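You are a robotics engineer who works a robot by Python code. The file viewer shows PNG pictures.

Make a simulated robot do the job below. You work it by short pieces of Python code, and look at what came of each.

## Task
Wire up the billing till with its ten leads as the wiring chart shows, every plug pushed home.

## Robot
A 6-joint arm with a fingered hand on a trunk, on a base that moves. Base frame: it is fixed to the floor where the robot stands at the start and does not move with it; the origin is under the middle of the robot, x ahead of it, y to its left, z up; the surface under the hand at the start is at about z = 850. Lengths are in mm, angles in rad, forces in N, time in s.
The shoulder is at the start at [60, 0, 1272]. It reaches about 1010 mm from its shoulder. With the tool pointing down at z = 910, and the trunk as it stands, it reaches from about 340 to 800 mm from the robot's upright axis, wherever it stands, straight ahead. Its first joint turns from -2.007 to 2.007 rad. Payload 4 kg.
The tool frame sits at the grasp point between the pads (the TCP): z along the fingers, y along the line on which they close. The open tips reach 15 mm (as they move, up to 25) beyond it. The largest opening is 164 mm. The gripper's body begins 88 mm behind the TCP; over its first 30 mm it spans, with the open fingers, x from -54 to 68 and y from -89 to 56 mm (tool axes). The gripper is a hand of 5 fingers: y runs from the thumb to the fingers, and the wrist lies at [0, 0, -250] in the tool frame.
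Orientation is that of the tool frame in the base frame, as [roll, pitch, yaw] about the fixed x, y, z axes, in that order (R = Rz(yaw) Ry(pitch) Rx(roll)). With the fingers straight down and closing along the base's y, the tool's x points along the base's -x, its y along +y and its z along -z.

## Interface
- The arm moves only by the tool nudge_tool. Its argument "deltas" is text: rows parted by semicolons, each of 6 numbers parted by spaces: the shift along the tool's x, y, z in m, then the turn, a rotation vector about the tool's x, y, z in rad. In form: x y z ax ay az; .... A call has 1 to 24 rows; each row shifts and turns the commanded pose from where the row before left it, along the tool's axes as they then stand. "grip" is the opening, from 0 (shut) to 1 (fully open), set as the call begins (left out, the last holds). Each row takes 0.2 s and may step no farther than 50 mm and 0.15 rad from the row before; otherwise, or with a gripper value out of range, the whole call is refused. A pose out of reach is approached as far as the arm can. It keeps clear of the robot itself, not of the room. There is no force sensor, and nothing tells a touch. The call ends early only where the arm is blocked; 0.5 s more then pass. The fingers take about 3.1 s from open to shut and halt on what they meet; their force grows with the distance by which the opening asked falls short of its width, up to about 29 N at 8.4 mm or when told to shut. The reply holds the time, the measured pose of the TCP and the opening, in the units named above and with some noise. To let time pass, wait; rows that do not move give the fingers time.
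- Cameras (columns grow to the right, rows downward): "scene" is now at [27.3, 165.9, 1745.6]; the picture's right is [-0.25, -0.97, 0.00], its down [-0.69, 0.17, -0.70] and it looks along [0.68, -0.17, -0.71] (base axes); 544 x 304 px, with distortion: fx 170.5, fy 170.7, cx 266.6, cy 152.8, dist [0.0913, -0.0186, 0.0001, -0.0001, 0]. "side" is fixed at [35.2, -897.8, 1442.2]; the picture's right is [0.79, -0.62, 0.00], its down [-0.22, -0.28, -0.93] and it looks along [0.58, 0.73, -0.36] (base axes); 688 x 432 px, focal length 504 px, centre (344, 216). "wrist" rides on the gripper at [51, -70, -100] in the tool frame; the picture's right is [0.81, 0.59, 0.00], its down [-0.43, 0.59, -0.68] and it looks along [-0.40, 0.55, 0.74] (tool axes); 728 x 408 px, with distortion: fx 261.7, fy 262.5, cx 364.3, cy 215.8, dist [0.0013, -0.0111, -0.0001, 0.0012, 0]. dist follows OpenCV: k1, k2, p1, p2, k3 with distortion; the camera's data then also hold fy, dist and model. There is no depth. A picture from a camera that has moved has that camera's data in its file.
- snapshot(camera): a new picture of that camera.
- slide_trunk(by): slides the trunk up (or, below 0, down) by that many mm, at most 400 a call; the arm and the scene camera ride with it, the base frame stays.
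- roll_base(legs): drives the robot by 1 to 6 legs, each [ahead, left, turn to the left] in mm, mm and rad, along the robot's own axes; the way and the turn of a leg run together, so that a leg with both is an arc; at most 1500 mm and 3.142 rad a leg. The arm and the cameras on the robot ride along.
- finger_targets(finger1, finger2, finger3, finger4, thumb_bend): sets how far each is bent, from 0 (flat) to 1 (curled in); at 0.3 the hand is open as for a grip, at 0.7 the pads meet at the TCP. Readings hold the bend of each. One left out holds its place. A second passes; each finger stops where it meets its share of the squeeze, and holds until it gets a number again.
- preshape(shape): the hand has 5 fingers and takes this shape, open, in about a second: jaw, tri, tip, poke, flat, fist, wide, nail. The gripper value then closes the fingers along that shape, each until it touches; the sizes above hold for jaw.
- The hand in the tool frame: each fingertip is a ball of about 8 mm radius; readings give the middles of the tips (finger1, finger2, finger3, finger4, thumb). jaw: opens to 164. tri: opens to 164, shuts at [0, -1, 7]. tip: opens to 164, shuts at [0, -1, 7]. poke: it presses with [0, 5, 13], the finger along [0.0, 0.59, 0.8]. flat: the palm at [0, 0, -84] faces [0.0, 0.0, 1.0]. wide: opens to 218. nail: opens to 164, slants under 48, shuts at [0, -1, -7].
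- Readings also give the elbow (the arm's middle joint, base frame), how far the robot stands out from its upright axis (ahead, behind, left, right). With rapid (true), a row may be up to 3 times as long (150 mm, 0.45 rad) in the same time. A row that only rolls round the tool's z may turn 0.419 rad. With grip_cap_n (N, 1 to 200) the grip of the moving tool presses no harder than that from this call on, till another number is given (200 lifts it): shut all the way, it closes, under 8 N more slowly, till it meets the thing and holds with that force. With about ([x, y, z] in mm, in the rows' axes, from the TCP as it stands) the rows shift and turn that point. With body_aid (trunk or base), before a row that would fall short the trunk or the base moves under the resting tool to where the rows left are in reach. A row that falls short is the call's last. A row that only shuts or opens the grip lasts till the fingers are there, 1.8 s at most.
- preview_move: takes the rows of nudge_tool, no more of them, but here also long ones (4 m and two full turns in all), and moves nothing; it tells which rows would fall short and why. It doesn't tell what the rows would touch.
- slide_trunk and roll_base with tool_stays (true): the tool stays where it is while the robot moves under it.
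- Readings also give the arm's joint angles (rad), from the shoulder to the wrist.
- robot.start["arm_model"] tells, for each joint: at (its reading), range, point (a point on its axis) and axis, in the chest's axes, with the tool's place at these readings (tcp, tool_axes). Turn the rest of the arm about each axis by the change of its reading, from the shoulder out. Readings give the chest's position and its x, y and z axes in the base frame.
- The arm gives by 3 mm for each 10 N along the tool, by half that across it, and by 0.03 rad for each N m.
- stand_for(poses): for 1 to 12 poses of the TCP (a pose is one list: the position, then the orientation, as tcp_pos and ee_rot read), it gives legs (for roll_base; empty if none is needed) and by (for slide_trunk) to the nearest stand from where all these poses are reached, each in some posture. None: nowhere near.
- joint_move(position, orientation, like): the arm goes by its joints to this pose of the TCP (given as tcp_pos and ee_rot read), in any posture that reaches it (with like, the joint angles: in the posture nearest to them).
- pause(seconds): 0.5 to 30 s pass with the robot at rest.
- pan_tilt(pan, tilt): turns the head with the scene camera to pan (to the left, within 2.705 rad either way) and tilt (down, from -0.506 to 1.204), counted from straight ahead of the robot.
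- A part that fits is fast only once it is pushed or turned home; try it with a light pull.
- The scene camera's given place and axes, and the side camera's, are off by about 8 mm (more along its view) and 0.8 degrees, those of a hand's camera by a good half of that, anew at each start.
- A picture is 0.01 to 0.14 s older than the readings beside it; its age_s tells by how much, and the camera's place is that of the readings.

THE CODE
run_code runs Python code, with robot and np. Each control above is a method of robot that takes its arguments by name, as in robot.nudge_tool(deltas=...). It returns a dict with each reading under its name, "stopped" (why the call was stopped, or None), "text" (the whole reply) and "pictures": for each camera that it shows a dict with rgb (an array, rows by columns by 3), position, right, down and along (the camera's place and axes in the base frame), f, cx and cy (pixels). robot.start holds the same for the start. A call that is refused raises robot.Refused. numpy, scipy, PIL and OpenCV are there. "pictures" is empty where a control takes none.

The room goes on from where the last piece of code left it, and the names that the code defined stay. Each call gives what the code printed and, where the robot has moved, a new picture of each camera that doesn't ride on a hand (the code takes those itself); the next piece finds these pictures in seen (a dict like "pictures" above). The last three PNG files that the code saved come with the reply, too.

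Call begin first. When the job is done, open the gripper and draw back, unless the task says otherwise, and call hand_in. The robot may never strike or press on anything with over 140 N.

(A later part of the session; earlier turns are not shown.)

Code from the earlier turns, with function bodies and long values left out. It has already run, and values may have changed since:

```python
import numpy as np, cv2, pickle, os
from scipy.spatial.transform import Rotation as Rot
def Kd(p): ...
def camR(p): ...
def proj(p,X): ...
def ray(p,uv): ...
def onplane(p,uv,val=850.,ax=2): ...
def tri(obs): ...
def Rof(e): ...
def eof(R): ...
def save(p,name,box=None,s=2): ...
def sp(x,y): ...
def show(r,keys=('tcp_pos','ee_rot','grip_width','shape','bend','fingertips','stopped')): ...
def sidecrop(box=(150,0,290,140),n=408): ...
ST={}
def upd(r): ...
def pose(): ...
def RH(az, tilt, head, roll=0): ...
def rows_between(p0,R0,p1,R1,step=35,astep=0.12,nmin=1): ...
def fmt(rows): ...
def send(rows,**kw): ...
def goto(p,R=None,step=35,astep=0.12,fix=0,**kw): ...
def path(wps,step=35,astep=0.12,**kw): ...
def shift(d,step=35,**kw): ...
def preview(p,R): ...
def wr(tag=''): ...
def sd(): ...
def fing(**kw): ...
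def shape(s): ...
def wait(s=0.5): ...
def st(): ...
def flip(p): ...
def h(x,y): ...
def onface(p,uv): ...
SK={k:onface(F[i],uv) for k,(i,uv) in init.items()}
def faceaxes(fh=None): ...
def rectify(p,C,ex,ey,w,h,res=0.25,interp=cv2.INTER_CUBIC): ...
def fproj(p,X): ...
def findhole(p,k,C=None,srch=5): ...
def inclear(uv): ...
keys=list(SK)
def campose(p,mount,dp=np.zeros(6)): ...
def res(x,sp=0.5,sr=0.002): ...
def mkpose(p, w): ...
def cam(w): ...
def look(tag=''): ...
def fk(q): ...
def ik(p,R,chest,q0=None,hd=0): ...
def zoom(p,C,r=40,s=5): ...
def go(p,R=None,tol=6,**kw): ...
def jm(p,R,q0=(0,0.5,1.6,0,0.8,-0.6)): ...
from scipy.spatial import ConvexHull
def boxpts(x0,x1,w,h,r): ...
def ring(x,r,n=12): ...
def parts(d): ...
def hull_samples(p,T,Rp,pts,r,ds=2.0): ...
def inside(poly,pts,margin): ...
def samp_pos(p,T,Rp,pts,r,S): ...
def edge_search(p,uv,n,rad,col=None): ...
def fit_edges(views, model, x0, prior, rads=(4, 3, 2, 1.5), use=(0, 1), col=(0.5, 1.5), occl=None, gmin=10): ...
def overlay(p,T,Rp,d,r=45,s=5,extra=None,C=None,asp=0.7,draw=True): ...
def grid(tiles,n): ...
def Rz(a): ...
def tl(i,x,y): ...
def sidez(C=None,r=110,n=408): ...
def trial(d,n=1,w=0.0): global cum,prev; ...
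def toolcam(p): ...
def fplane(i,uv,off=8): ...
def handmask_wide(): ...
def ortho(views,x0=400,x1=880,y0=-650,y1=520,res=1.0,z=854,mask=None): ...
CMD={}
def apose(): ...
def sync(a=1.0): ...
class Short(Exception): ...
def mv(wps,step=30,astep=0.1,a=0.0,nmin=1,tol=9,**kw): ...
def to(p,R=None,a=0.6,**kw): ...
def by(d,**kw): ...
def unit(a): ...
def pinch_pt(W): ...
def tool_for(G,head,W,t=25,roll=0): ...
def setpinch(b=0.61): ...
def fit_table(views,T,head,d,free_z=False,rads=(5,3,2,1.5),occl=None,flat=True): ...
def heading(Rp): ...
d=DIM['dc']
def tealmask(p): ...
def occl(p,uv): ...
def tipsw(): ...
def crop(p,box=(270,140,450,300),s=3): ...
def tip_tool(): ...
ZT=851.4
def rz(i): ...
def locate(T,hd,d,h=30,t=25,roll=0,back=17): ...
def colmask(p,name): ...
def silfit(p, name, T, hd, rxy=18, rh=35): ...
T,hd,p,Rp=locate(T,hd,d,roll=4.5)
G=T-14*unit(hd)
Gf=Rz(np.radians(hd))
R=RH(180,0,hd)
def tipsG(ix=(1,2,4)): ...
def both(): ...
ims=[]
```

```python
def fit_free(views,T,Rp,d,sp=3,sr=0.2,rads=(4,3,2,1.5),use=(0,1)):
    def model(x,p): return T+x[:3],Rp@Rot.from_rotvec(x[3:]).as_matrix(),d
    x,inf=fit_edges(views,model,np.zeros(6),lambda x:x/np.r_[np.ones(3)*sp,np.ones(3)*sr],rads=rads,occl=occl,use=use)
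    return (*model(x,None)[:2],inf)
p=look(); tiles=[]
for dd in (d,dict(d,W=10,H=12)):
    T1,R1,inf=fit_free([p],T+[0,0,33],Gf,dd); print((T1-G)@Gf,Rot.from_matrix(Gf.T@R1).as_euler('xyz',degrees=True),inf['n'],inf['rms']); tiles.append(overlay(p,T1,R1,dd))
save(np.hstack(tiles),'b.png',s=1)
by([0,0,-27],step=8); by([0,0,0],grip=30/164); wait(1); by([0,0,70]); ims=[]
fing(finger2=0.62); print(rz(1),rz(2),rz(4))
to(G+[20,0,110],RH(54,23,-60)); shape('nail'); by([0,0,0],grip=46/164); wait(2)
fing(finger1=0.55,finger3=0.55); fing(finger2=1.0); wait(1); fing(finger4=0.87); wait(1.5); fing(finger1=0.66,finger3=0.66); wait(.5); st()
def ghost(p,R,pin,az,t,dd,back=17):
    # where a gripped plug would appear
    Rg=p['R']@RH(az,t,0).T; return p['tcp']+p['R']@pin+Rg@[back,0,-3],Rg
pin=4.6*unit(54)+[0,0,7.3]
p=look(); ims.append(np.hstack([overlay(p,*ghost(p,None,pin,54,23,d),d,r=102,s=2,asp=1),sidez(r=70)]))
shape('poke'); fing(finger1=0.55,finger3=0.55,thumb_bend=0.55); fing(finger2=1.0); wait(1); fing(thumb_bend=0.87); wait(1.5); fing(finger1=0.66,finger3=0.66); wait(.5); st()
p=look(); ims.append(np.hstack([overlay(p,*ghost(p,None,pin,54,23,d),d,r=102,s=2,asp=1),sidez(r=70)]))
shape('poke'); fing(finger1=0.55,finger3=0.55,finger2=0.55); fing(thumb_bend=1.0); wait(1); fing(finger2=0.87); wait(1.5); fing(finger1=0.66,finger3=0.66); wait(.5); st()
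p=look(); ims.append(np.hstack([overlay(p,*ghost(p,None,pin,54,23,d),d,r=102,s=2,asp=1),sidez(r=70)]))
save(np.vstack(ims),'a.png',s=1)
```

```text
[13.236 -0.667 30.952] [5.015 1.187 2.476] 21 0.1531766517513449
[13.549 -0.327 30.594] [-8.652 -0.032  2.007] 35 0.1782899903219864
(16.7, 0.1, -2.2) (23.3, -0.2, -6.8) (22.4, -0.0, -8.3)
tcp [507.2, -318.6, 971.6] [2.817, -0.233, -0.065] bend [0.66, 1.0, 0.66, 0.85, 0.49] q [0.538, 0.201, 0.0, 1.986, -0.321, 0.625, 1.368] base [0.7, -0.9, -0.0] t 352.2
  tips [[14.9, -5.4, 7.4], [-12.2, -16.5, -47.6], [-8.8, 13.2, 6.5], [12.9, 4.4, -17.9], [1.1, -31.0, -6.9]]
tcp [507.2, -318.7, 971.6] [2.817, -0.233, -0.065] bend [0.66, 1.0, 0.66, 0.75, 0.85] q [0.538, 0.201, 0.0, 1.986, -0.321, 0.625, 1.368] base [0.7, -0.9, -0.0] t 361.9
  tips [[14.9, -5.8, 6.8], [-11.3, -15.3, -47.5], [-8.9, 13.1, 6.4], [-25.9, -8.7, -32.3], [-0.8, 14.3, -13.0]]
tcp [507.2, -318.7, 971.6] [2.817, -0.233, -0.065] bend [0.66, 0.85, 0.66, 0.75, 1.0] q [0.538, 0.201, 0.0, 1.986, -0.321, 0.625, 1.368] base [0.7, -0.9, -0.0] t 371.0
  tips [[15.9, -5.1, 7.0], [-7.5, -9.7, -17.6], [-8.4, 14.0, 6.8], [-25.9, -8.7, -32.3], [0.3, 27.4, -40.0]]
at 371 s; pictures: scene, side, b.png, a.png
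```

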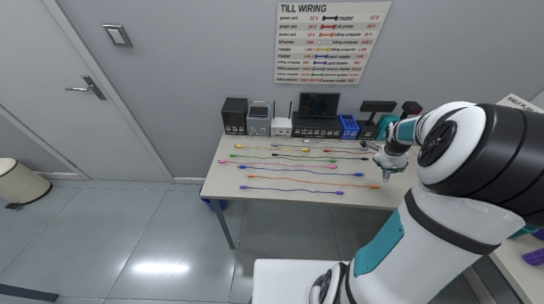

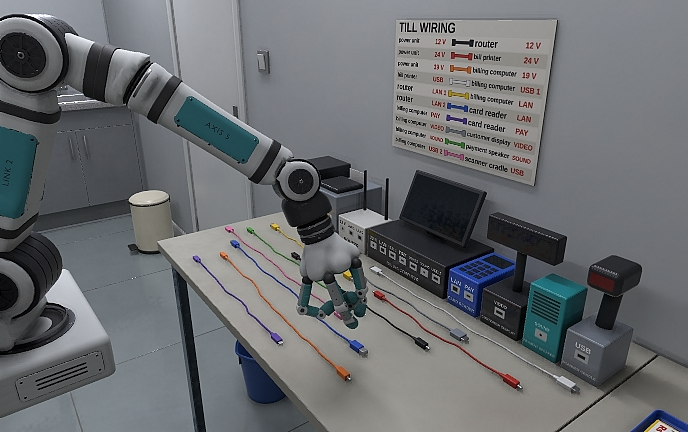

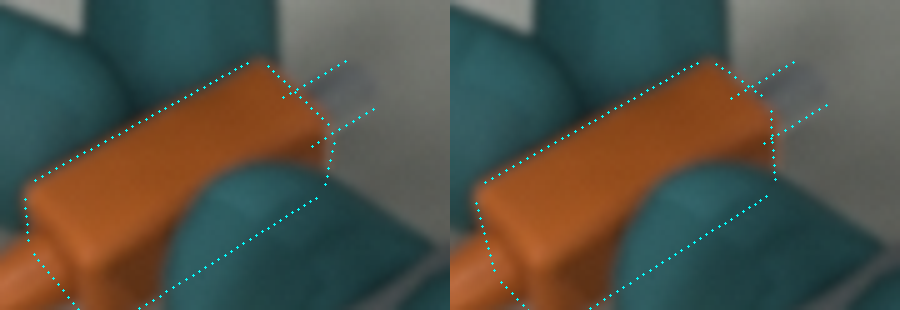

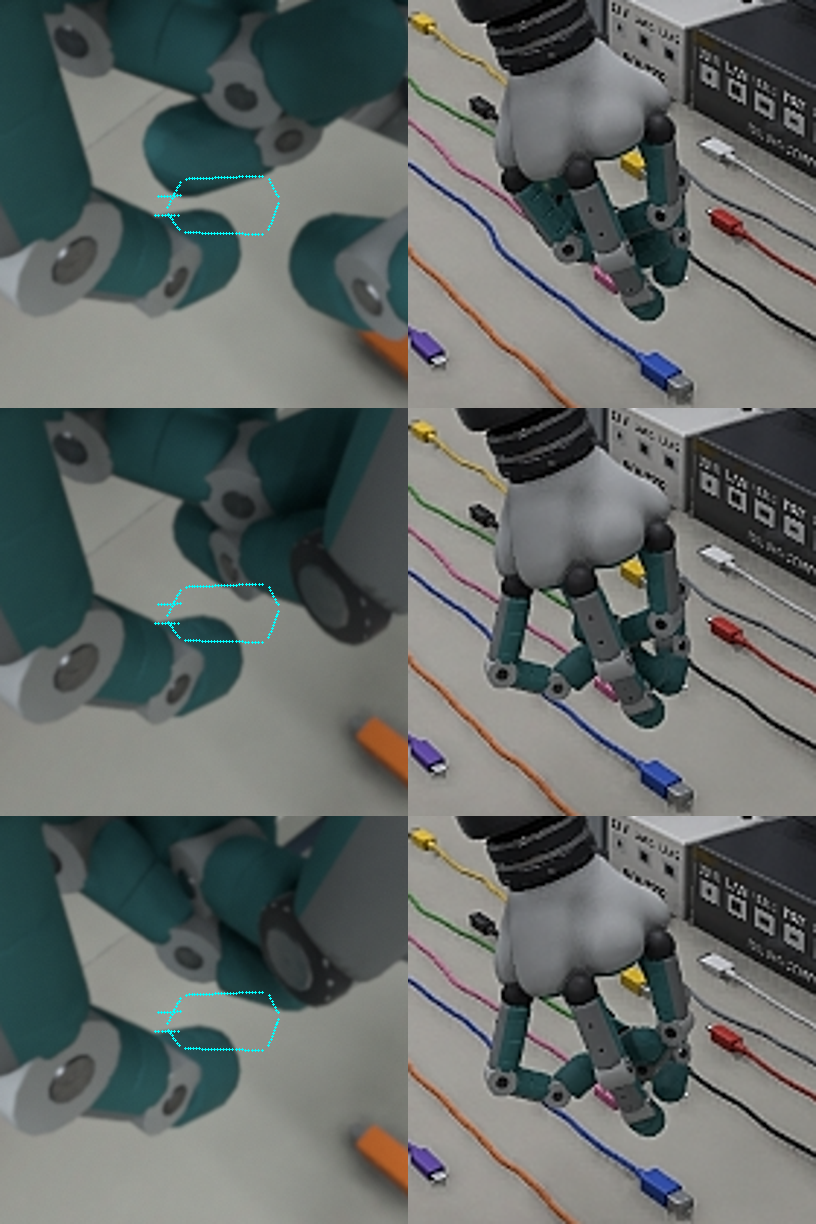

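```python
AZP=54; TILT=23
def pinch_pt(W): return 0.325*(W/2+8)*unit(54)+np.array([0,0,7.0])
def tool_for(G,head,W,t=None,roll=0):
    R=RH(AZP,TILT if t is None else t,head,roll); return np.array(G,float)-R@pinch_pt(W),R
def locate(T,hd,d,h=30,t=None,roll=0,back=17):
    G=T-back*unit(hd); G[2]=ZT+8
    to(*tool_for(G+[0,0,h],hd,d['W'],t,roll)); p=look()
    T,Rp,inf=fit_table([p],T,hd,d,occl=occl); print('fit',T.round(1),round(heading(Rp),1),inf['n'],round(inf['rms'],2)); return T,heading(Rp),p,Rp
fing(finger1=0.62,finger3=0.62)
G=T-17*unit(hd); G[2]=ZT+8; to(*tool_for(G+[0,0,45],hd,12)); p=look()
sc,T,hd=silfit(p,'orange',T,hd); print(sc,T,hd)
T,hd,p,Rp=locate(T,hd,d,h=40)
d2=dict(d,W=10,H=12); T2,R2,inf=fit_table([p],T,hd,d2,occl=occl); print(T2,inf['n'],inf['rms'])
save(np.hstack([overlay(p,T,Rp,d),overlay(p,T2,R2,d2),sidez(G,r=25,n=310)]),'a.png',s=1)
```

```text
0.8690011 [ 486.595 -332.015  856.4  ] -95.08213046386257
fit [ 486.6 -333.1  856.5] -92.8 45 0.27
[ 487.382 -332.42   857.607] 46 0.37635576123052056
at 375 s; pictures: scene, side, a.png
```

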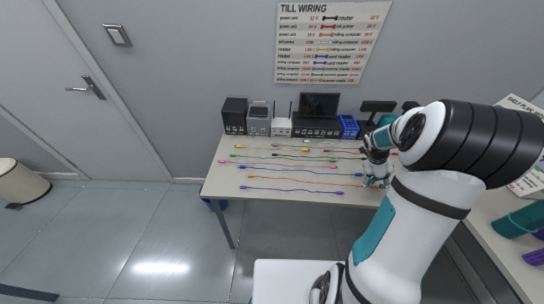

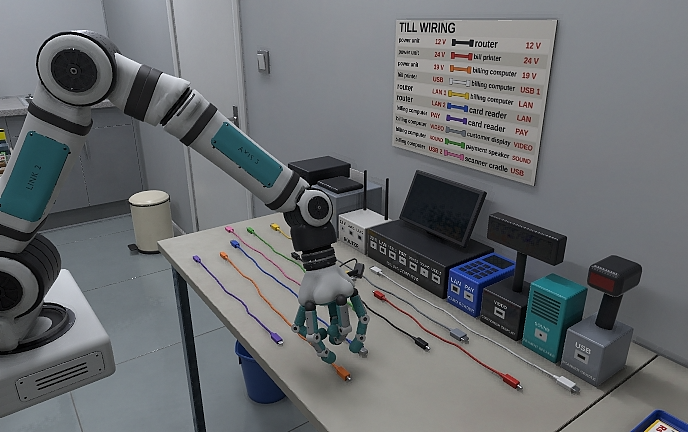

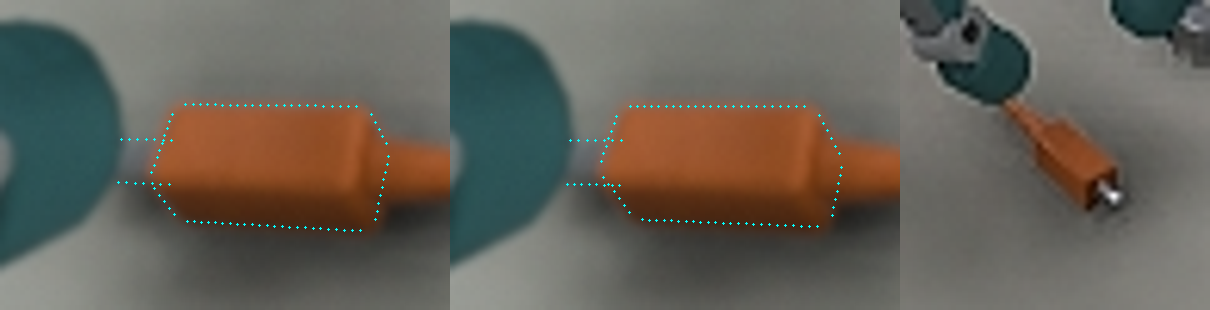

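```python
G=T-17*unit(hd); G[2]=ZT+8; Gf=Rz(np.radians(hd)); ims=[]
def tipsG(ix=(0,2)):
    p,R=apose(); return ((p+tip_tool()@R.T-G)@Gf)[list(ix)].round(1).tolist()
def both(C=None): ims.append(np.vstack([crop(look(),box=(280,160,410,260)),sidez(G if C is None else C,r=25,n=390)]))
to(*tool_for(G+[0,0,12],hd,12)); print(tipsG())
to(*tool_for(G+[0,0,3],hd,12),a=0.5); print(tipsG())
to(*tool_for(G+[0,0,-0.5],hd,12),a=0); print(tipsG()); both()
fing(finger1=0.70,finger3=0.70); wait(.5); print(ST['bend'],tipsG(),rz(0),rz(2),ST['tcp_pos'][2]); both()
by([0,0,8],step=4); print(ST['bend'],tipsG(),rz(0),rz(2)); both(G+[0,0,8])
by([0,0,25],step=8); print(ST['bend'],tipsG(),rz(0),rz(2)); both(G+[0,0,30])
save(np.hstack(ims),'a.png',s=1)
```

```text
[[2.7, 23.6, 14.5], [2.5, -22.6, 13.5]]
[[2.8, 22.4, 7.6], [2.5, -23.8, 6.6]]
[[2.7, 21.4, 1.0], [2.2, -23.6, 0.8]]
[0.7, 0.85, 0.64, 0.75, 1.0] [[-2.4, 7.8, 1.5], [0.9, -19.3, 3.2]] (7.8, -0.7, 6.7) (20.2, 0.8, 6.3) 866.8
[0.69, 0.85, 0.66, 0.75, 1.0] [[-0.4, 7.5, 6.5], [0.6, -16.1, 7.3]] (9.0, 1.2, 7.4) (16.3, -0.1, 7.1)
[0.7, 0.85, 0.66, 0.75, 1.0] [[-3.6, 7.6, 29.9], [-2.9, -16.5, 30.5]] (9.4, -0.1, 7.3) (15.5, 1.2, 7.0)
at 381 s; pictures: scene, side, a.png
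```

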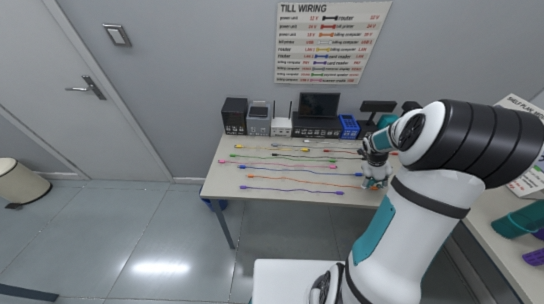

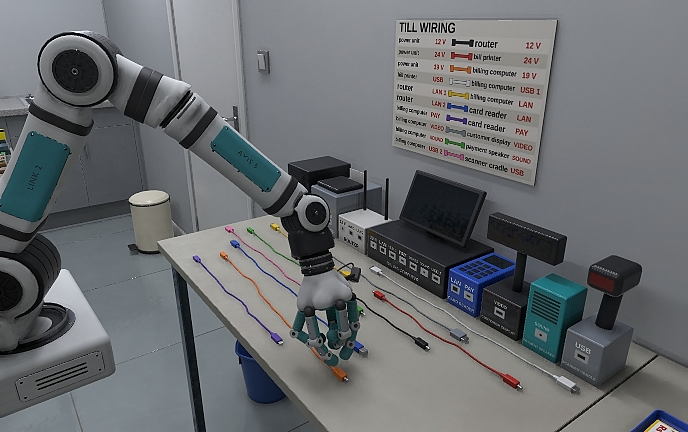

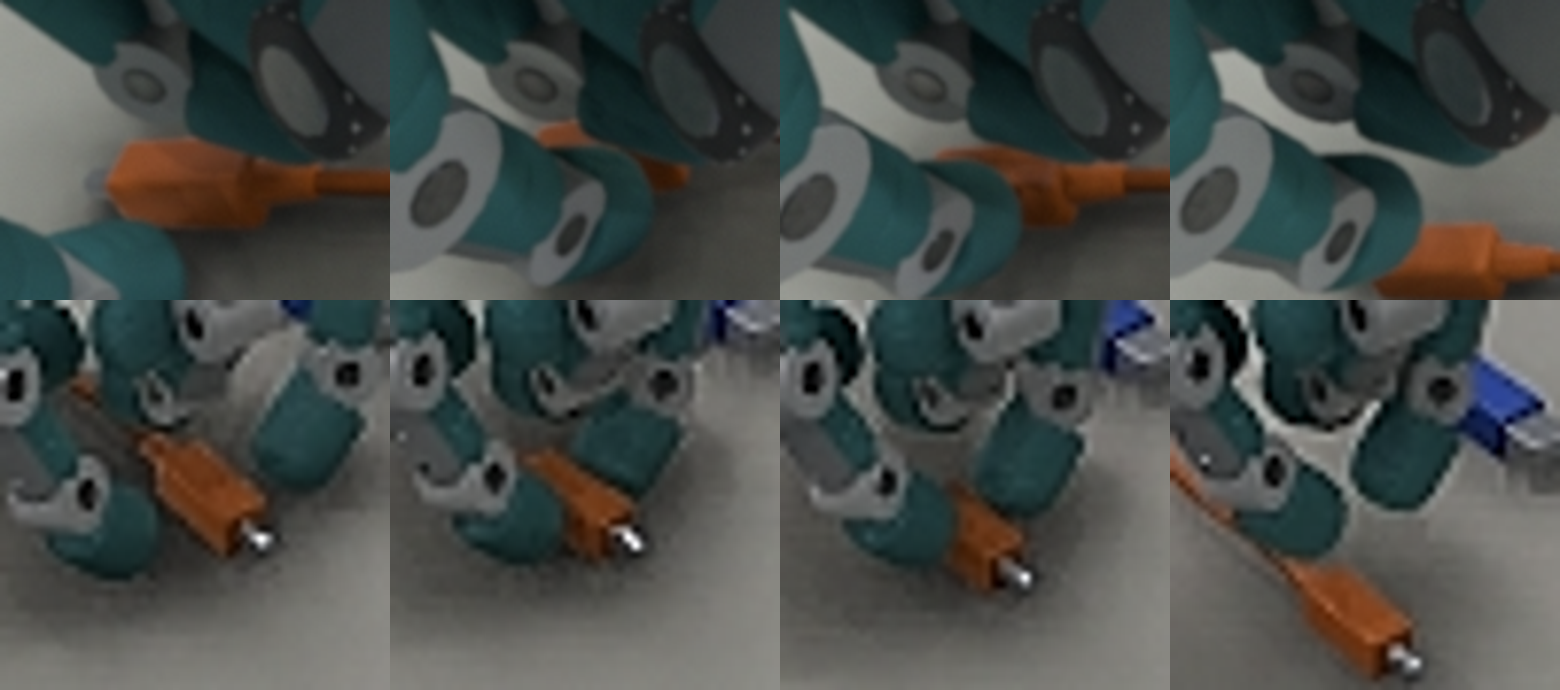

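```python
wait(1); print(ST['bend'],rz(0),rz(2))
fing(finger1=0.63,finger3=0.63); by([0,0,12],grip_cap_n=200); p=look()
sc,T,hd=silfit(p,'orange',T,hd); print(sc,T,hd)
T,hd,p,Rp=locate(T,hd,d,h=40)
G=T-15*unit(hd); G[2]=ZT+8; Gf=Rz(np.radians(hd)); ims=[]
to(*tool_for(G+[0,0,12],hd,12)); print(tipsG())
to(*tool_for(G+[0,0,3],hd,12),a=0.4); print(tipsG())
to(*tool_for(G+[0,0,-2.5],hd,12),a=0,nmin=2); print(tipsG(),ST['tcp_pos'][2],CMD['p'][2]); both()
fing(finger1=0.73,finger3=0.73); print(ST['bend'],tipsG(),rz(0),rz(2),ST['tcp_pos'][2]); wait(1); print(ST['bend'],tipsG(),rz(0),rz(2),ST['tcp_pos'][2]); both()
for k in range(3):
    by([0,0,3]); print(ST['bend'],tipsG(),rz(0),rz(2))
both(G+[0,0,6])
by([0,0,25],step=8); print(ST['bend'],tipsG(),rz(0),rz(2)); both(G+[0,0,30])
save(np.hstack(ims),'a.png',s=1)
```

```text
[0.7, 0.85, 0.66, 0.75, 1.0] (9.4, -0.1, 7.3) (15.5, 1.2, 7.0)
0.898112 [ 482.301 -331.642  856.4  ] -91.80063212125314
fit [ 481.  -331.8  856.5] -89.9 44 0.26
[[2.3, 20.8, 16.1], [2.3, -21.4, 14.4]]
[[0.4, 21.6, 6.5], [0.4, -20.6, 4.8]]
[[0.9, 21.8, 1.8], [1.7, -20.6, 1.7]] 863.6 861.5657073395408
[0.67, 0.85, 0.66, 0.75, 1.0] [[-1.2, 13.2, 1.2], [0.6, -11.9, 0.7]] (12.0, -0.8, 8.0) (14.1, -0.1, 9.0) 867.1
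[0.67, 0.85, 0.66, 0.75, 1.0] [[-1.0, 13.2, 1.3], [0.8, -11.9, 0.9]] (12.0, -0.8, 8.0) (14.1, -0.1, 9.0) 867.2
[0.67, 0.85, 0.66, 0.75, 1.0] [[-1.7, 10.2, 1.8], [0.9, -13.0, 1.1]] (10.0, -0.8, 7.4) (14.1, -0.1, 9.0)
[0.68, 0.85, 0.66, 0.75, 1.0] [[-4.6, 12.5, 0.7], [-2.7, -10.2, -0.2]] (10.6, -2.8, 8.0) (11.9, 1.7, 9.6)
[0.68, 0.85, 0.67, 0.75, 1.0] [[-8.1, 12.2, 1.3], [-7.3, -12.0, -0.6]] (10.4, -5.8, 7.8) (11.3, 6.2, 9.9)
[0.68, 0.85, 0.67, 0.75, 1.0] [[-11.3, 12.6, 23.4], [-9.6, -11.2, 24.6]] (8.3, -9.8, 9.4) (10.8, 8.4, 8.9)
at 392 s; pictures: scene, side, a.png
```

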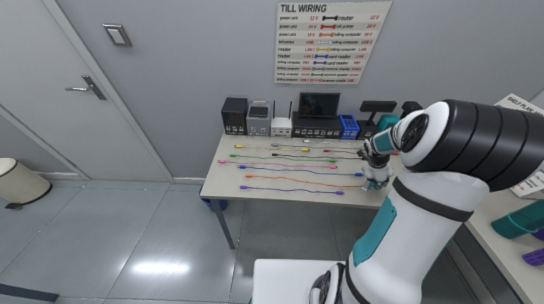

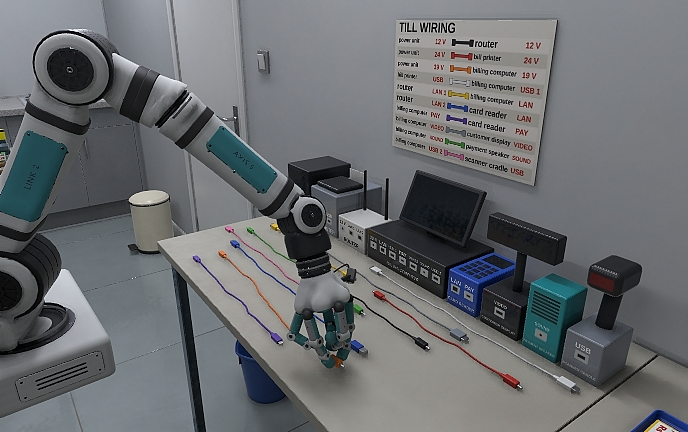

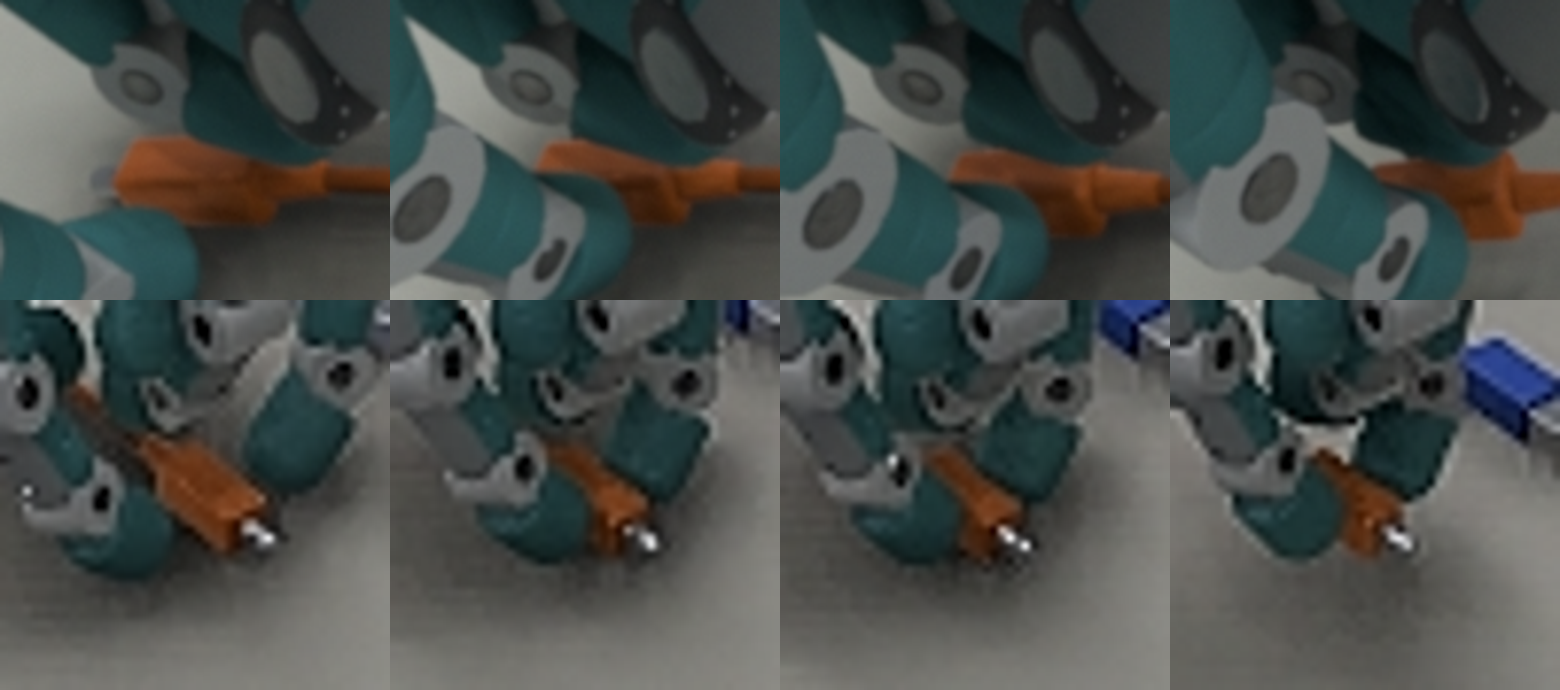

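```python
by([10*np.cos(np.radians(hd)),10*np.sin(np.radians(hd)),-23],step=6); print(tipsG()); fing(finger1=0.6,finger3=0.6); by([0,0,70])
AZP=234; TILT=25
def pinch_pt(W): return 0.325*(W/2+7)*unit(54)+np.array([0,0,7.0])
def setpinch(b=0.62):
    shape('poke'); fing(finger1=0.55,finger3=0.55); fing(thumb_bend=1.0); wait(1.0); fing(finger4=0.87); wait(1.0); fing(finger1=b,finger3=b); wait(0.5)
G=T-17*unit(hd); G[2]=ZT+8
p_,R_=tool_for(G+[0,0,90],hd,12); print(ik(p_,R_,np.array(ST['chest position']),np.array([0.5,0.4,1.9,-0.5,0.7,-0.8])))
pm=CMD['p']+[0,0,10]
mv([(pm,RH(54,0,hd)),(pm,RH(54,0,hd+90)),(pm,RH(234,0,hd)),(p_,R_)],astep=0.14,a=0.6); setpinch(); st()
to(*tool_for(G+[0,0,45],hd,12)); p=look()
sc,T,hd=silfit(p,'orange',T,hd); print(sc,T,hd)
T,hd,p,Rp=locate(T,hd,d,h=25)
save(np.hstack([p['rgb'],sidez(r=70)]),'a.png',s=1); save(overlay(p,T,Rp,d),'b.png',s=1)
```

```text
[[-2.7, 10.7, -0.2], [-1.0, -13.1, 1.1]]
(array([ 0.458,  0.248,  1.976, -0.56 ,  0.797, -1.029]), np.float64(1.5543223795322617e-13))
tcp [482.4, -315.0, 955.3] [-2.776, 0.245, 2.565] bend [0.62, 0.75, 0.62, 0.86, 1.0] q [0.461, 0.255, 0.0, 1.972, -0.562, 0.798, -1.033] base [0.7, -0.9, -0.0] t 410.8
  tips [[24.8, -6.6, 6.7], [15.8, 22.0, -32.2], [-15.2, 19.5, 7.0], [14.0, 4.0, -19.9], [0.2, 28.9, -40.3]]
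0.0143810455 [ 477.31  -319.826  856.4  ] -92.91484312647846
fit [ 477.2 -317.8  856.4] -104.6 17 0.41
at 412 s; pictures: scene, side, a.png, b.png
```

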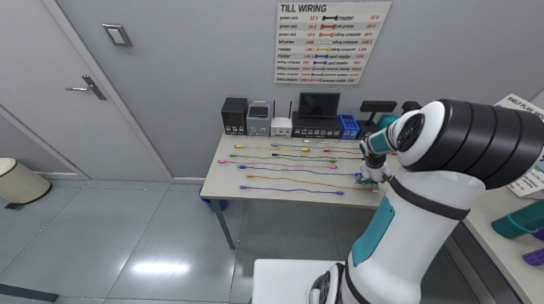

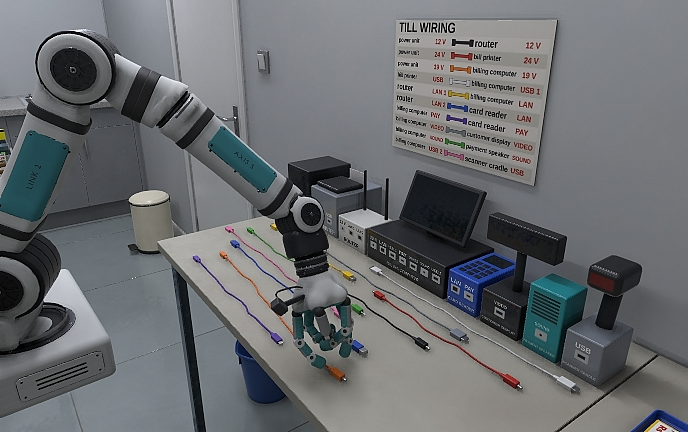

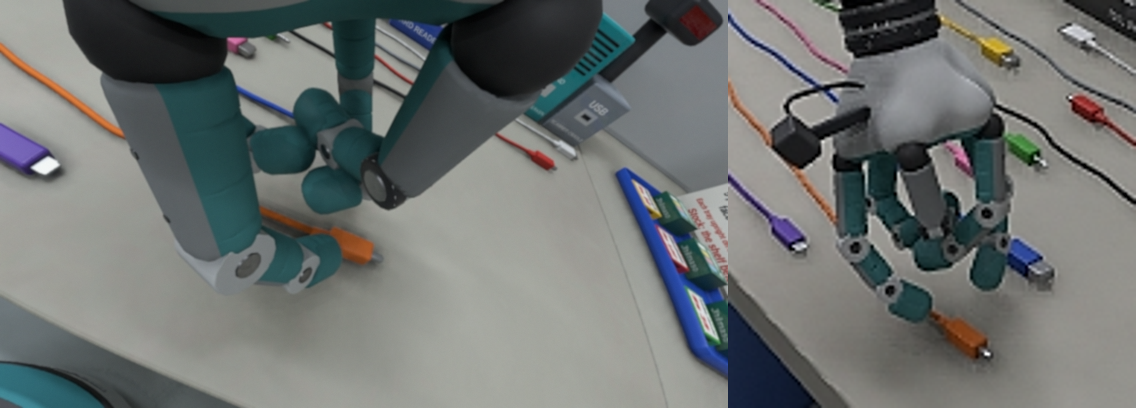

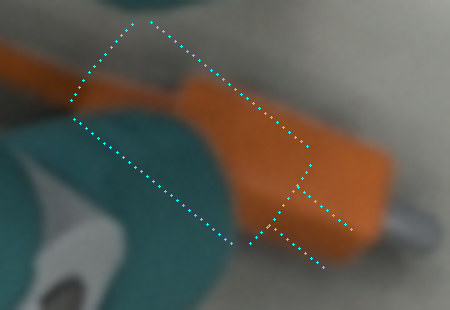

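```python
def locate(T,hd,d,h=25,t=None,roll=0,back=17,behind=18):
    G=T-(back+behind)*unit(hd); G[2]=ZT+8
    to(*tool_for(G+[0,0,h],hd,d['W'],t,roll)); p=look()
    T,Rp,inf=fit_table([p],T,hd,d,occl=occl); print('fit',T.round(1),round(heading(Rp),1),inf['n'],round(inf['rms'],2)); return T,heading(Rp),p,Rp
sc,T,hd=silfit(p,'orange',np.array([480,-335,856]),-90); print(sc,T,hd)
T,hd,p,Rp=locate(T,hd,d); save(overlay(p,T,Rp,d),'b.png',s=1)
G=T-17*unit(hd); G[2]=ZT+8; Gf=Rz(np.radians(hd)); ims=[]
def both(C=None): ims.append(np.vstack([crop(look(),box=(310,180,440,280)),sidez(G if C is None else C,r=25,n=390)]))
fing(finger1=0.635,finger3=0.635)
to(*tool_for(G+[0,0,14],hd,12)); print(tipsG())
to(*tool_for(G+[0,0,4],hd,12),a=0.4); print(tipsG())
to(*tool_for(G+[0,0,-2.5],hd,12),a=0,nmin=2); print(tipsG(),ST['tcp_pos'][2],CMD['p'][2]); both()
fing(finger1=0.73,finger3=0.73); print(ST['bend'],tipsG(),rz(0),rz(2),ST['tcp_pos'][2]); both()
for k in range(3):
    by([0,0,3]); print(ST['bend'],tipsG(),rz(0),rz(2))
both(G+[0,0,6])
by([0,0,25],step=8); print(ST['bend'],tipsG(),rz(0),rz(2)); wait(2); print(ST['bend'],tipsG(),rz(0),rz(2)); both(G+[0,0,30])
save(np.hstack(ims),'a.png',s=1)
```

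```text
0.6452172 [ 481.133 -327.451  856.4  ] -85
fit [ 481.2 -328.8  856.5] -86.1 49 0.23
[[-3.1, -24.4, 12.7], [-2.9, 18.3, 12.5]]
[[-4.9, -22.2, 3.0], [-4.3, 20.5, 2.7]]
[[-2.5, -18.3, 1.8], [-2.9, 22.2, -0.0]] 868.2 865.029716665111
[0.66, 0.75, 0.66, 0.86, 1.0] [[0.3, -12.4, 0.3], [1.9, 17.4, 0.7]] (15.9, -0.5, 7.5) (14.8, 1.6, 7.8) 869.2
[0.65, 0.75, 0.65, 0.86, 1.0] [[0.6, -13.6, 0.1], [1.3, 20.1, -0.6]] (17.1, -1.3, 8.3) (17.4, 1.6, 9.2)
[0.64, 0.75, 0.65, 0.86, 1.0] [[0.3, -15.2, 1.8], [3.5, 15.1, 1.6]] (16.6, 0.8, 8.9) (15.1, 1.5, 10.4)
[0.66, 0.75, 0.64, 0.86, 1.0] [[-0.4, -8.7, 2.0], [3.2, 16.3, 1.3]] (12.1, 3.9, 9.7) (15.4, 0.2, 11.8)
[0.65, 0.75, 0.64, 0.86, 1.0] [[-1.3, -10.2, 26.3], [2.8, 13.8, 26.4]] (12.9, 4.0, 10.7) (13.6, 0.1, 12.3)
[0.65, 0.75, 0.64, 0.86, 1.0] [[-1.1, -10.2, 26.0], [3.0, 13.8, 26.1]] (12.9, 4.0, 10.7) (13.6, 0.1, 12.3)
at 423 s; pictures: scene, side, b.png, a.png
```

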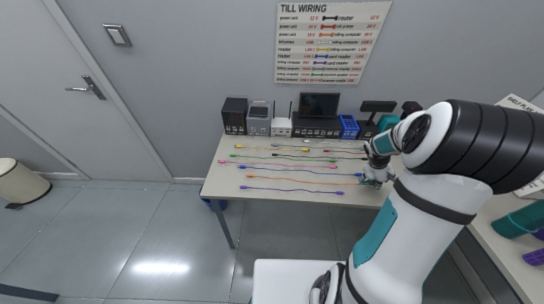

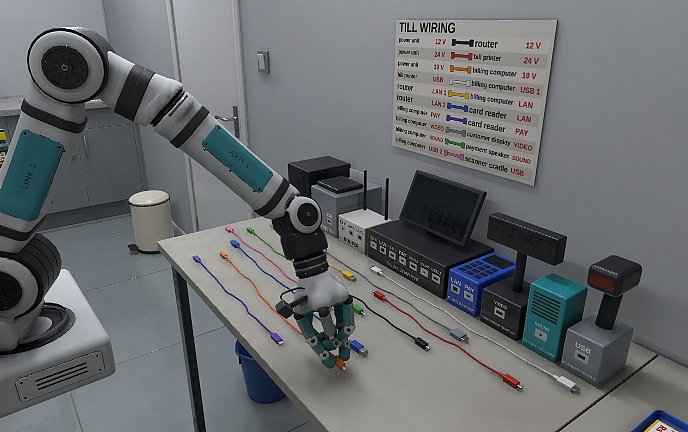

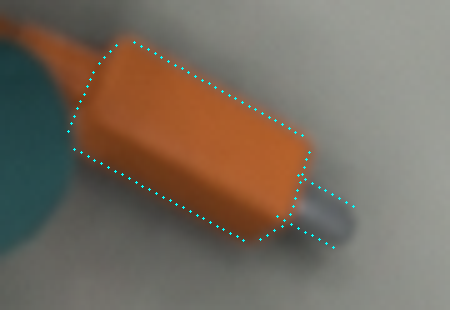

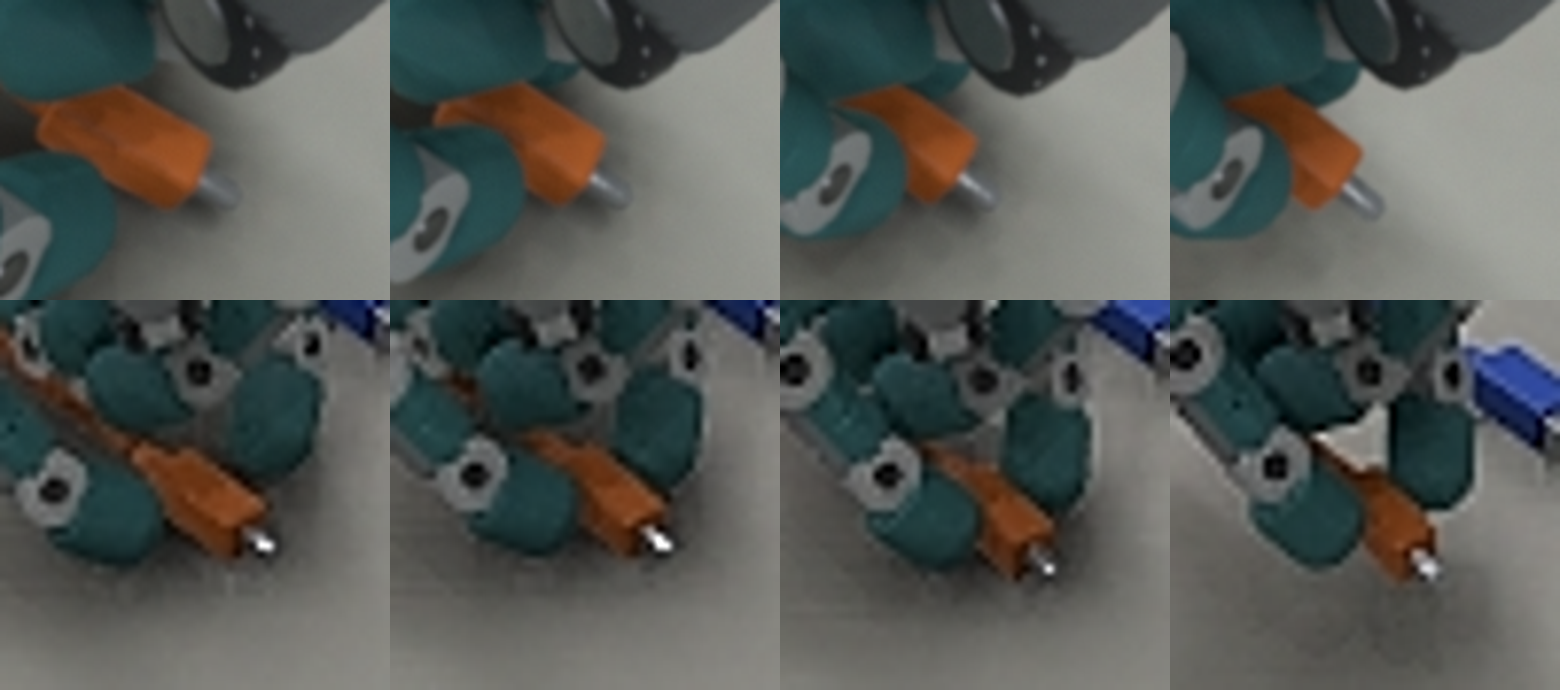

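```python
def ring(x,r,n=16): a=np.arange(n)*2*np.pi/n; return np.c_[np.full(n,x),r*np.cos(a),r*np.sin(a)]
def parts(d):
    L,W,H,nl,nw,nh=d['L'],d['W'],d['H'],d['nl'],d['nw'],d['nh']; r=d.get('r',1.0)
    body=(boxpts(-L,0,W,H,r),r)
    nose=(np.array([[-2,0,0],[nl-nw/2,0,0],[-2,.01,0],[nl-nw/2,0,.01],[nl-nw/2,.01,0]]),nw/2) if d.get('round') else (boxpts(-.3,nl,nw,nh,.3),.3)
    rel=(np.r_[ring(-L,3.6),ring(-L-10,2.8),ring(-L-16,2.8)],0)
    return [body,nose,rel]
def hull_samples(p,T,Rp,pts,r,ds=1.5):
    X=T+pts@Rp.T; uv=fproj(p,X); hv=ConvexHull(uv,qhull_options='QJ').vertices; out=[]; E=[]
    for a,b in zip(hv,np.roll(hv,-1)):
        e=uv[b]-uv[a]; ln=np.linalg.norm(e)
        if ln<1e-6: continue
        n=np.array([e[1],-e[0]])/ln; E.append((a,b,n))
        if ln<2: continue
        m=max(1,int(ln/ds))
        for t in (np.arange(m)+.5)/m: out.append((a,b,t,n[0],n[1]))
    if r>1.5:
        rp=r*p['f']/np.linalg.norm(X[0]-p['position'])
        for an in np.arange(0,2*np.pi,ds/rp):
            n=np.array([np.cos(an),np.sin(an)]); j=(uv@n).argmax(); out.append((j,j,0,n[0],n[1]))
    return np.array(out),uv[hv]
def hand_frame(p):
    # frame of the pinch: origin between the tips, axes of a level plug
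    Rg=p['R']@RH(AZP,TILT,0).T; tw=p['tcp']+p['tips']@p['R'].T; return (tw[0]+tw[2])/2,Rg,tw
def fit_hand(p,d,x0=(17,0,-3,0,0,0),rads=(5,3,2,1.5),sig=(6,0.8,1.2,.12,.25,.25),pr=None):
    O,Rg,tw=hand_frame(p); x0=np.array(x0,float); pr=np.array([17,0,-3,0,0,0.]) if pr is None else np.array(pr)
    def model(x,p_):
        Rp=Rg@Rot.from_euler('xyz',x[3:]).as_matrix(); return O+Rp@x[:3],Rp,d
    x,inf=fit_edges([p],model,x0,lambda x:(x-pr)/sig,rads=rads,occl=occl)
    return x,model(x,p)[:2],inf
def fmtx(x): return np.r_[x[:3],np.degrees(x[3:])].round(1)
tiles=[]; xh=np.array([15,0,-3,0,0,0.])
def inhand(d,show=True):
    global xh
    p=look(); xh,(Tp,Rp),inf=fit_hand(p,d,xh); tip=Tp+Rp@[d['nl'],0,0]
    print('inhand',fmtx(xh),'n',inf['n'],round(inf['rms'],2),'tip(tool)',((tip-p['tcp'])@p['R']).round(1),'rpy',Rot.from_matrix(Rp).as_euler('xyz',degrees=True).round(1),rz(0),rz(2))
    if show: tiles.append(overlay(p,Tp,Rp,d,r=35,s=5))
    return p,Tp,Rp
inhand(d)
by([0,0,30]); inhand(d)
Gc=G+[-20,60,60]
to(*tool_for(Gc,hd+30,12),step=15,astep=0.07); inhand(d)
to(*tool_for(Gc+[40,40,0],hd+60,12),step=15,astep=0.07); inhand(d)
save(np.hstack(tiles),'a.png',s=1)
```

```text
inhand [ 15.8  -0.2  -3.9   5.    0.4 -10.8] n 51 0.2 tip(tool) [ -5.6 -13.8  25.5] rpy [  4.9   0.5 -97.1] (12.9, 4.0, 10.7) (13.6, 0.1, 12.3)
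inhand [ 15.8  -0.4  -3.7  10.5  -2.5 -13.4] n 53 0.22 tip(tool) [ -5.1 -14.9  24.1] rpy [ 10.5  -2.3 -99.7] (12.9, 4.0, 10.7) (13.6, 0.1, 12.3)
inhand [ 15.9  -0.4  -3.5  11.1  -3.2 -13.8] n 53 0.2 tip(tool) [ -5.1 -15.1  23.7] rpy [ 11.   -3.5 -69.9] (12.9, 4.0, 10.7) (13.6, 0.1, 12.3)
inhand [ 15.9  -0.1  -3.6   7.9  -1.5 -13.5] n 51 0.27 tip(tool) [ -5.2 -14.7  24.5] rpy [  8.   -1.9 -39.7] (12.9, 4.0, 10.7) (13.6, 0.1, 12.3)
at 429 s; pictures: scene, side, a.png
```

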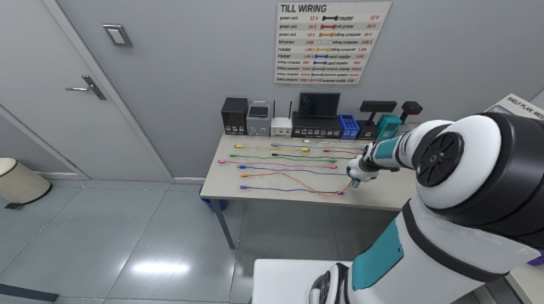

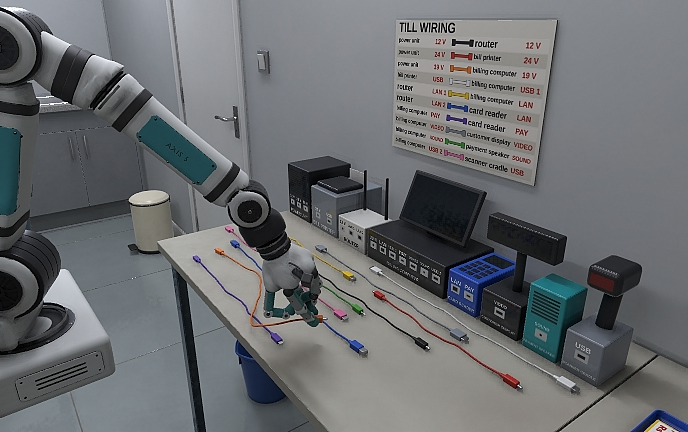

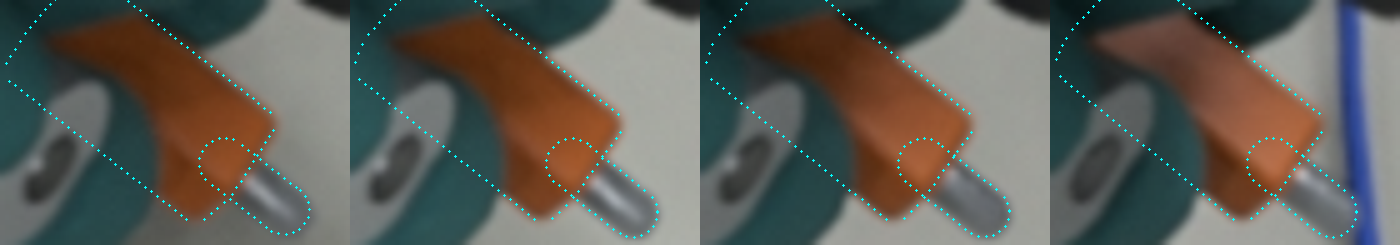

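```python
Gb=np.array([512,-312,ZT+8])
mv([tool_for(Gc,hd+20,12),tool_for(Gb+[0,0,45],-82,12)],step=15,astep=0.07,a=0.5)
to(*tool_for(Gb+[0,0,6],-82,12),step=8); print(tipsG())
fing(finger1=0.61,finger3=0.61); by([0,0,70])
p=look(); save(p,'a.png',s=1); st()
for by_,hh,Gq in [((80,-200),-92,[745,-585,860]),((80,-200),-2.7,[815,-590,860]),((0,-200),-2.7,[815,-590,860]),((80,-200),-2.7,[815,-100,860]),((80,-200),20,[780,-80,860]),((80,0),-2.7,[830,206,899]),((80,200),-2.7,[830,206,899])]:
    p_,R_=tool_for(Gq,hh,12); q,e=ik(p_,R_,np.array([by_[0],by_[1],1065]),np.array([0.2,0.6,1.5,0,0.7,-2.])); print(by_,hh,Gq,q.round(2),round(e,1))
for b_ in [(100,500),(100,600),(100,700)]:
  for hh,Gq in [(-2.7,[830,206,899]),(88,[740,200,860]),(88,[540,270,860])]:
    p_,R_=tool_for(Gq,hh,12); q,e=ik(p_,R_,np.array([b_[0],b_[1],1065]),np.array([0.4,0.6,1.5,0.3,0.7,2.])); print(b_,hh,Gq,q.round(2),round(e,1))
```

```text
[[1.8, 20.7, 2.0], [3.7, 44.3, 2.3]]
tcp [508.0, -310.2, 944.8] [-2.785, 0.25, 2.702] bend [0.61, 0.75, 0.61, 0.86, 1.0] q [0.447, 0.291, 0.0, 1.948, -0.55, 0.728, -1.148] base [0.7, -0.9, -0.0] t 436.6
  tips [[24.5, -8.1, 7.4], [15.8, 22.0, -32.2], [-14.8, 21.3, 6.4], [15.3, 4.0, -20.0], [0.1, 28.1, -40.7]]
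(80, -200) -92 [745, -585, 860] [ 0.43  0.89  1.19 -0.5   0.95 -1.06] 0.0
(80, -200) -2.7 [815, -590, 860] [ 0.54  0.95  1.07  0.14  0.76 -3.  ] 26.6
(0, -200) -2.7 [815, -590, 860] [ 0.53  1.51  0.03  0.19  1.21 -3.  ] 5.2
(80, -200) -2.7 [815, -100, 860] [-0.18  0.65  1.61 -0.22  0.46 -2.11] 0.0
(80, -200) 20 [780, -80, 860] [-0.16  0.58  1.74  0.2   0.41 -2.88] 0.0
(80, 0) -2.7 [830, 206, 899] [-0.35  0.7   1.41 -0.28  0.64 -1.93] 0.0
(80, 200) -2.7 [830, 206, 899] [-0.02  0.61  1.57 -0.06  0.53 -2.4 ] 0.0
(100, 500) -2.7 [830, 206, 899] [0.49 0.72 1.39 0.41 0.64 3.  ] 14.1
(100, 500) 88 [740, 200, 860] [0.61 1.   0.98 0.37 1.41 1.52] 0.2
(100, 500) 88 [540, 270, 860] [0.72 0.48 1.9  0.38 1.08 1.28] 0.0
(100, 600) -2.7 [830, 206, 899] [0.61 0.89 1.09 0.34 0.81 3.  ] 4.7
(100, 600) 88 [740, 200, 860] [0.72 1.1  0.8  0.34 1.41 1.46] 25.8
(100, 600) 88 [540, 270, 860] [0.85 0.64 1.64 0.31 1.21 1.22] 0.0
(100, 700) -2.7 [830, 206, 899] [0.71 1.19 0.55 0.3  1.07 3.  ] 0.9
(100, 700) 88 [740, 200, 860] [0.81 1.22 0.56 0.32 1.41 1.41] 56.5
(100, 700) 88 [540, 270, 860] [0.95 0.84 1.28 0.26 1.38 1.18] 0.0
at 437 s; pictures: scene, side, a.png
```

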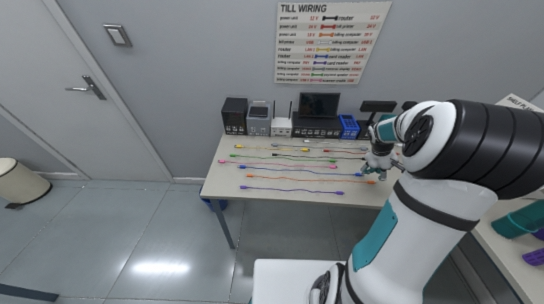

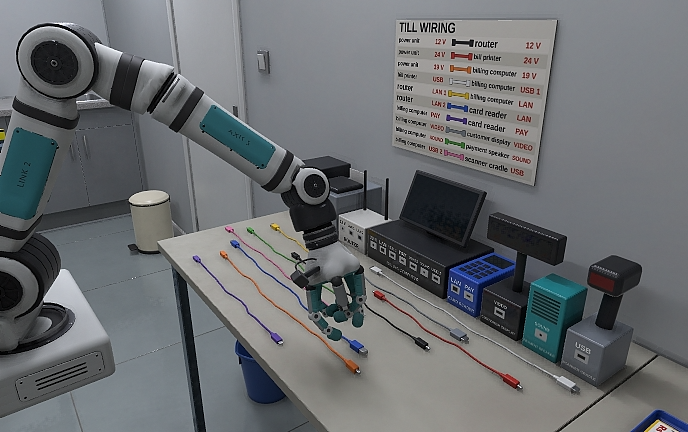

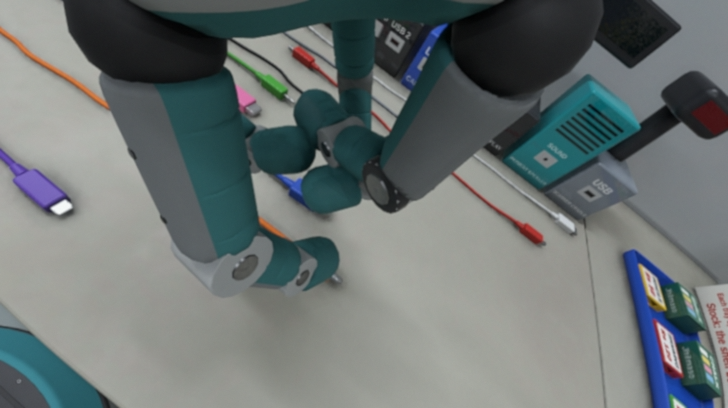

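```python
def openwide():
    fing(finger1=0.4,finger3=0.4); fing(finger4=0.5); fing(thumb_bend=0.4); shape('wide')
def roll(x,y,**kw):
    bx,by_,bh=ST['robot x, y, heading']; dv=Rz(-bh)@np.array([x-bx,y-by_,0])
    r=upd(robot.roll_base(legs=[[float(dv[0]),float(dv[1]),float(-bh)]],**kw)); wait(0.5); sync(); print('base',ST['robot x, y, heading'],'tcp',ST['tcp_pos'],[l for l in r['text'].split('\n') if ':' not in l]); return r
to([600,-250,1000],RH(126,10,0),astep=0.13); openwide()
roll(80,-200)
RV=[]
for p_,t_,h_ in [([680,-300,960],25,-3),([680,-420,960],25,-3),([680,-540,960],25,-3),([670,-520,960],15,-20),([690,-600,960],15,15)]:
    to(p_,RH(126,t_,h_)); RV.append(look('ref'))
    out=[]
    for k in keys:
        if inclear(fproj(RV[-1],SK[k])[0]) and np.linalg.norm(SK[k]-RV[-1]['position'])<400:
            o,sc,P=findhole(RV[-1],k,srch=7)
            if sc>0.8: out.append((k,(P-SK[k]).round(1).tolist()))
    print(out)
save(grid([p['rgb'][60:380,164:564] for p in RV],3),'a.png',s=1)
```

```text
base [78.7, -190.7, 0.0] tcp [681.9, -438.0, 1000.2] []
[('cmpPAY', [-0.0, -0.6, -0.4]), ('cmpVID', [-0.0, -0.6, -0.5]), ('cmpSND', [-0.0, -0.5, -0.4]), ('cmpU2', [-0.0, -0.6, -0.5]), ('crdLAN', [-0.0, -0.7, -0.6]), ('crdPAY', [-0.0, -0.7, -0.7]), ('dspVID', [-0.0, -0.9, -0.7])]
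[('cmpU2', [0.0, 0.0, 0.8]), ('crdLAN', [0.0, 0.4, 0.8]), ('crdPAY', [0.0, 0.1, 0.8]), ('dspVID', [0.0, 0.4, 0.7]), ('spkSND', [0.0, 0.4, 0.5]), ('scnUSB', [-0.0, -0.7, -0.2])]
[('dspVID', [0.0, 0.1, -0.3]), ('spkSND', [0.0, 0.2, -0.2]), ('scnUSB', [-0.2, -3.3, -1.1])]
[('dspVID', [0.0, 0.2, 0.6]), ('spkSND', [0.0, 0.6, 0.7]), ('scnUSB', [-0.1, -1.7, 0.2])]
[('dspVID', [0.0, 0.3, 0.6]), ('spkSND', [0.0, 1.0, 0.5]), ('scnUSB', [-0.2, -4.6, 0.5])]
at 454 s; pictures: scene, side, a.png
```

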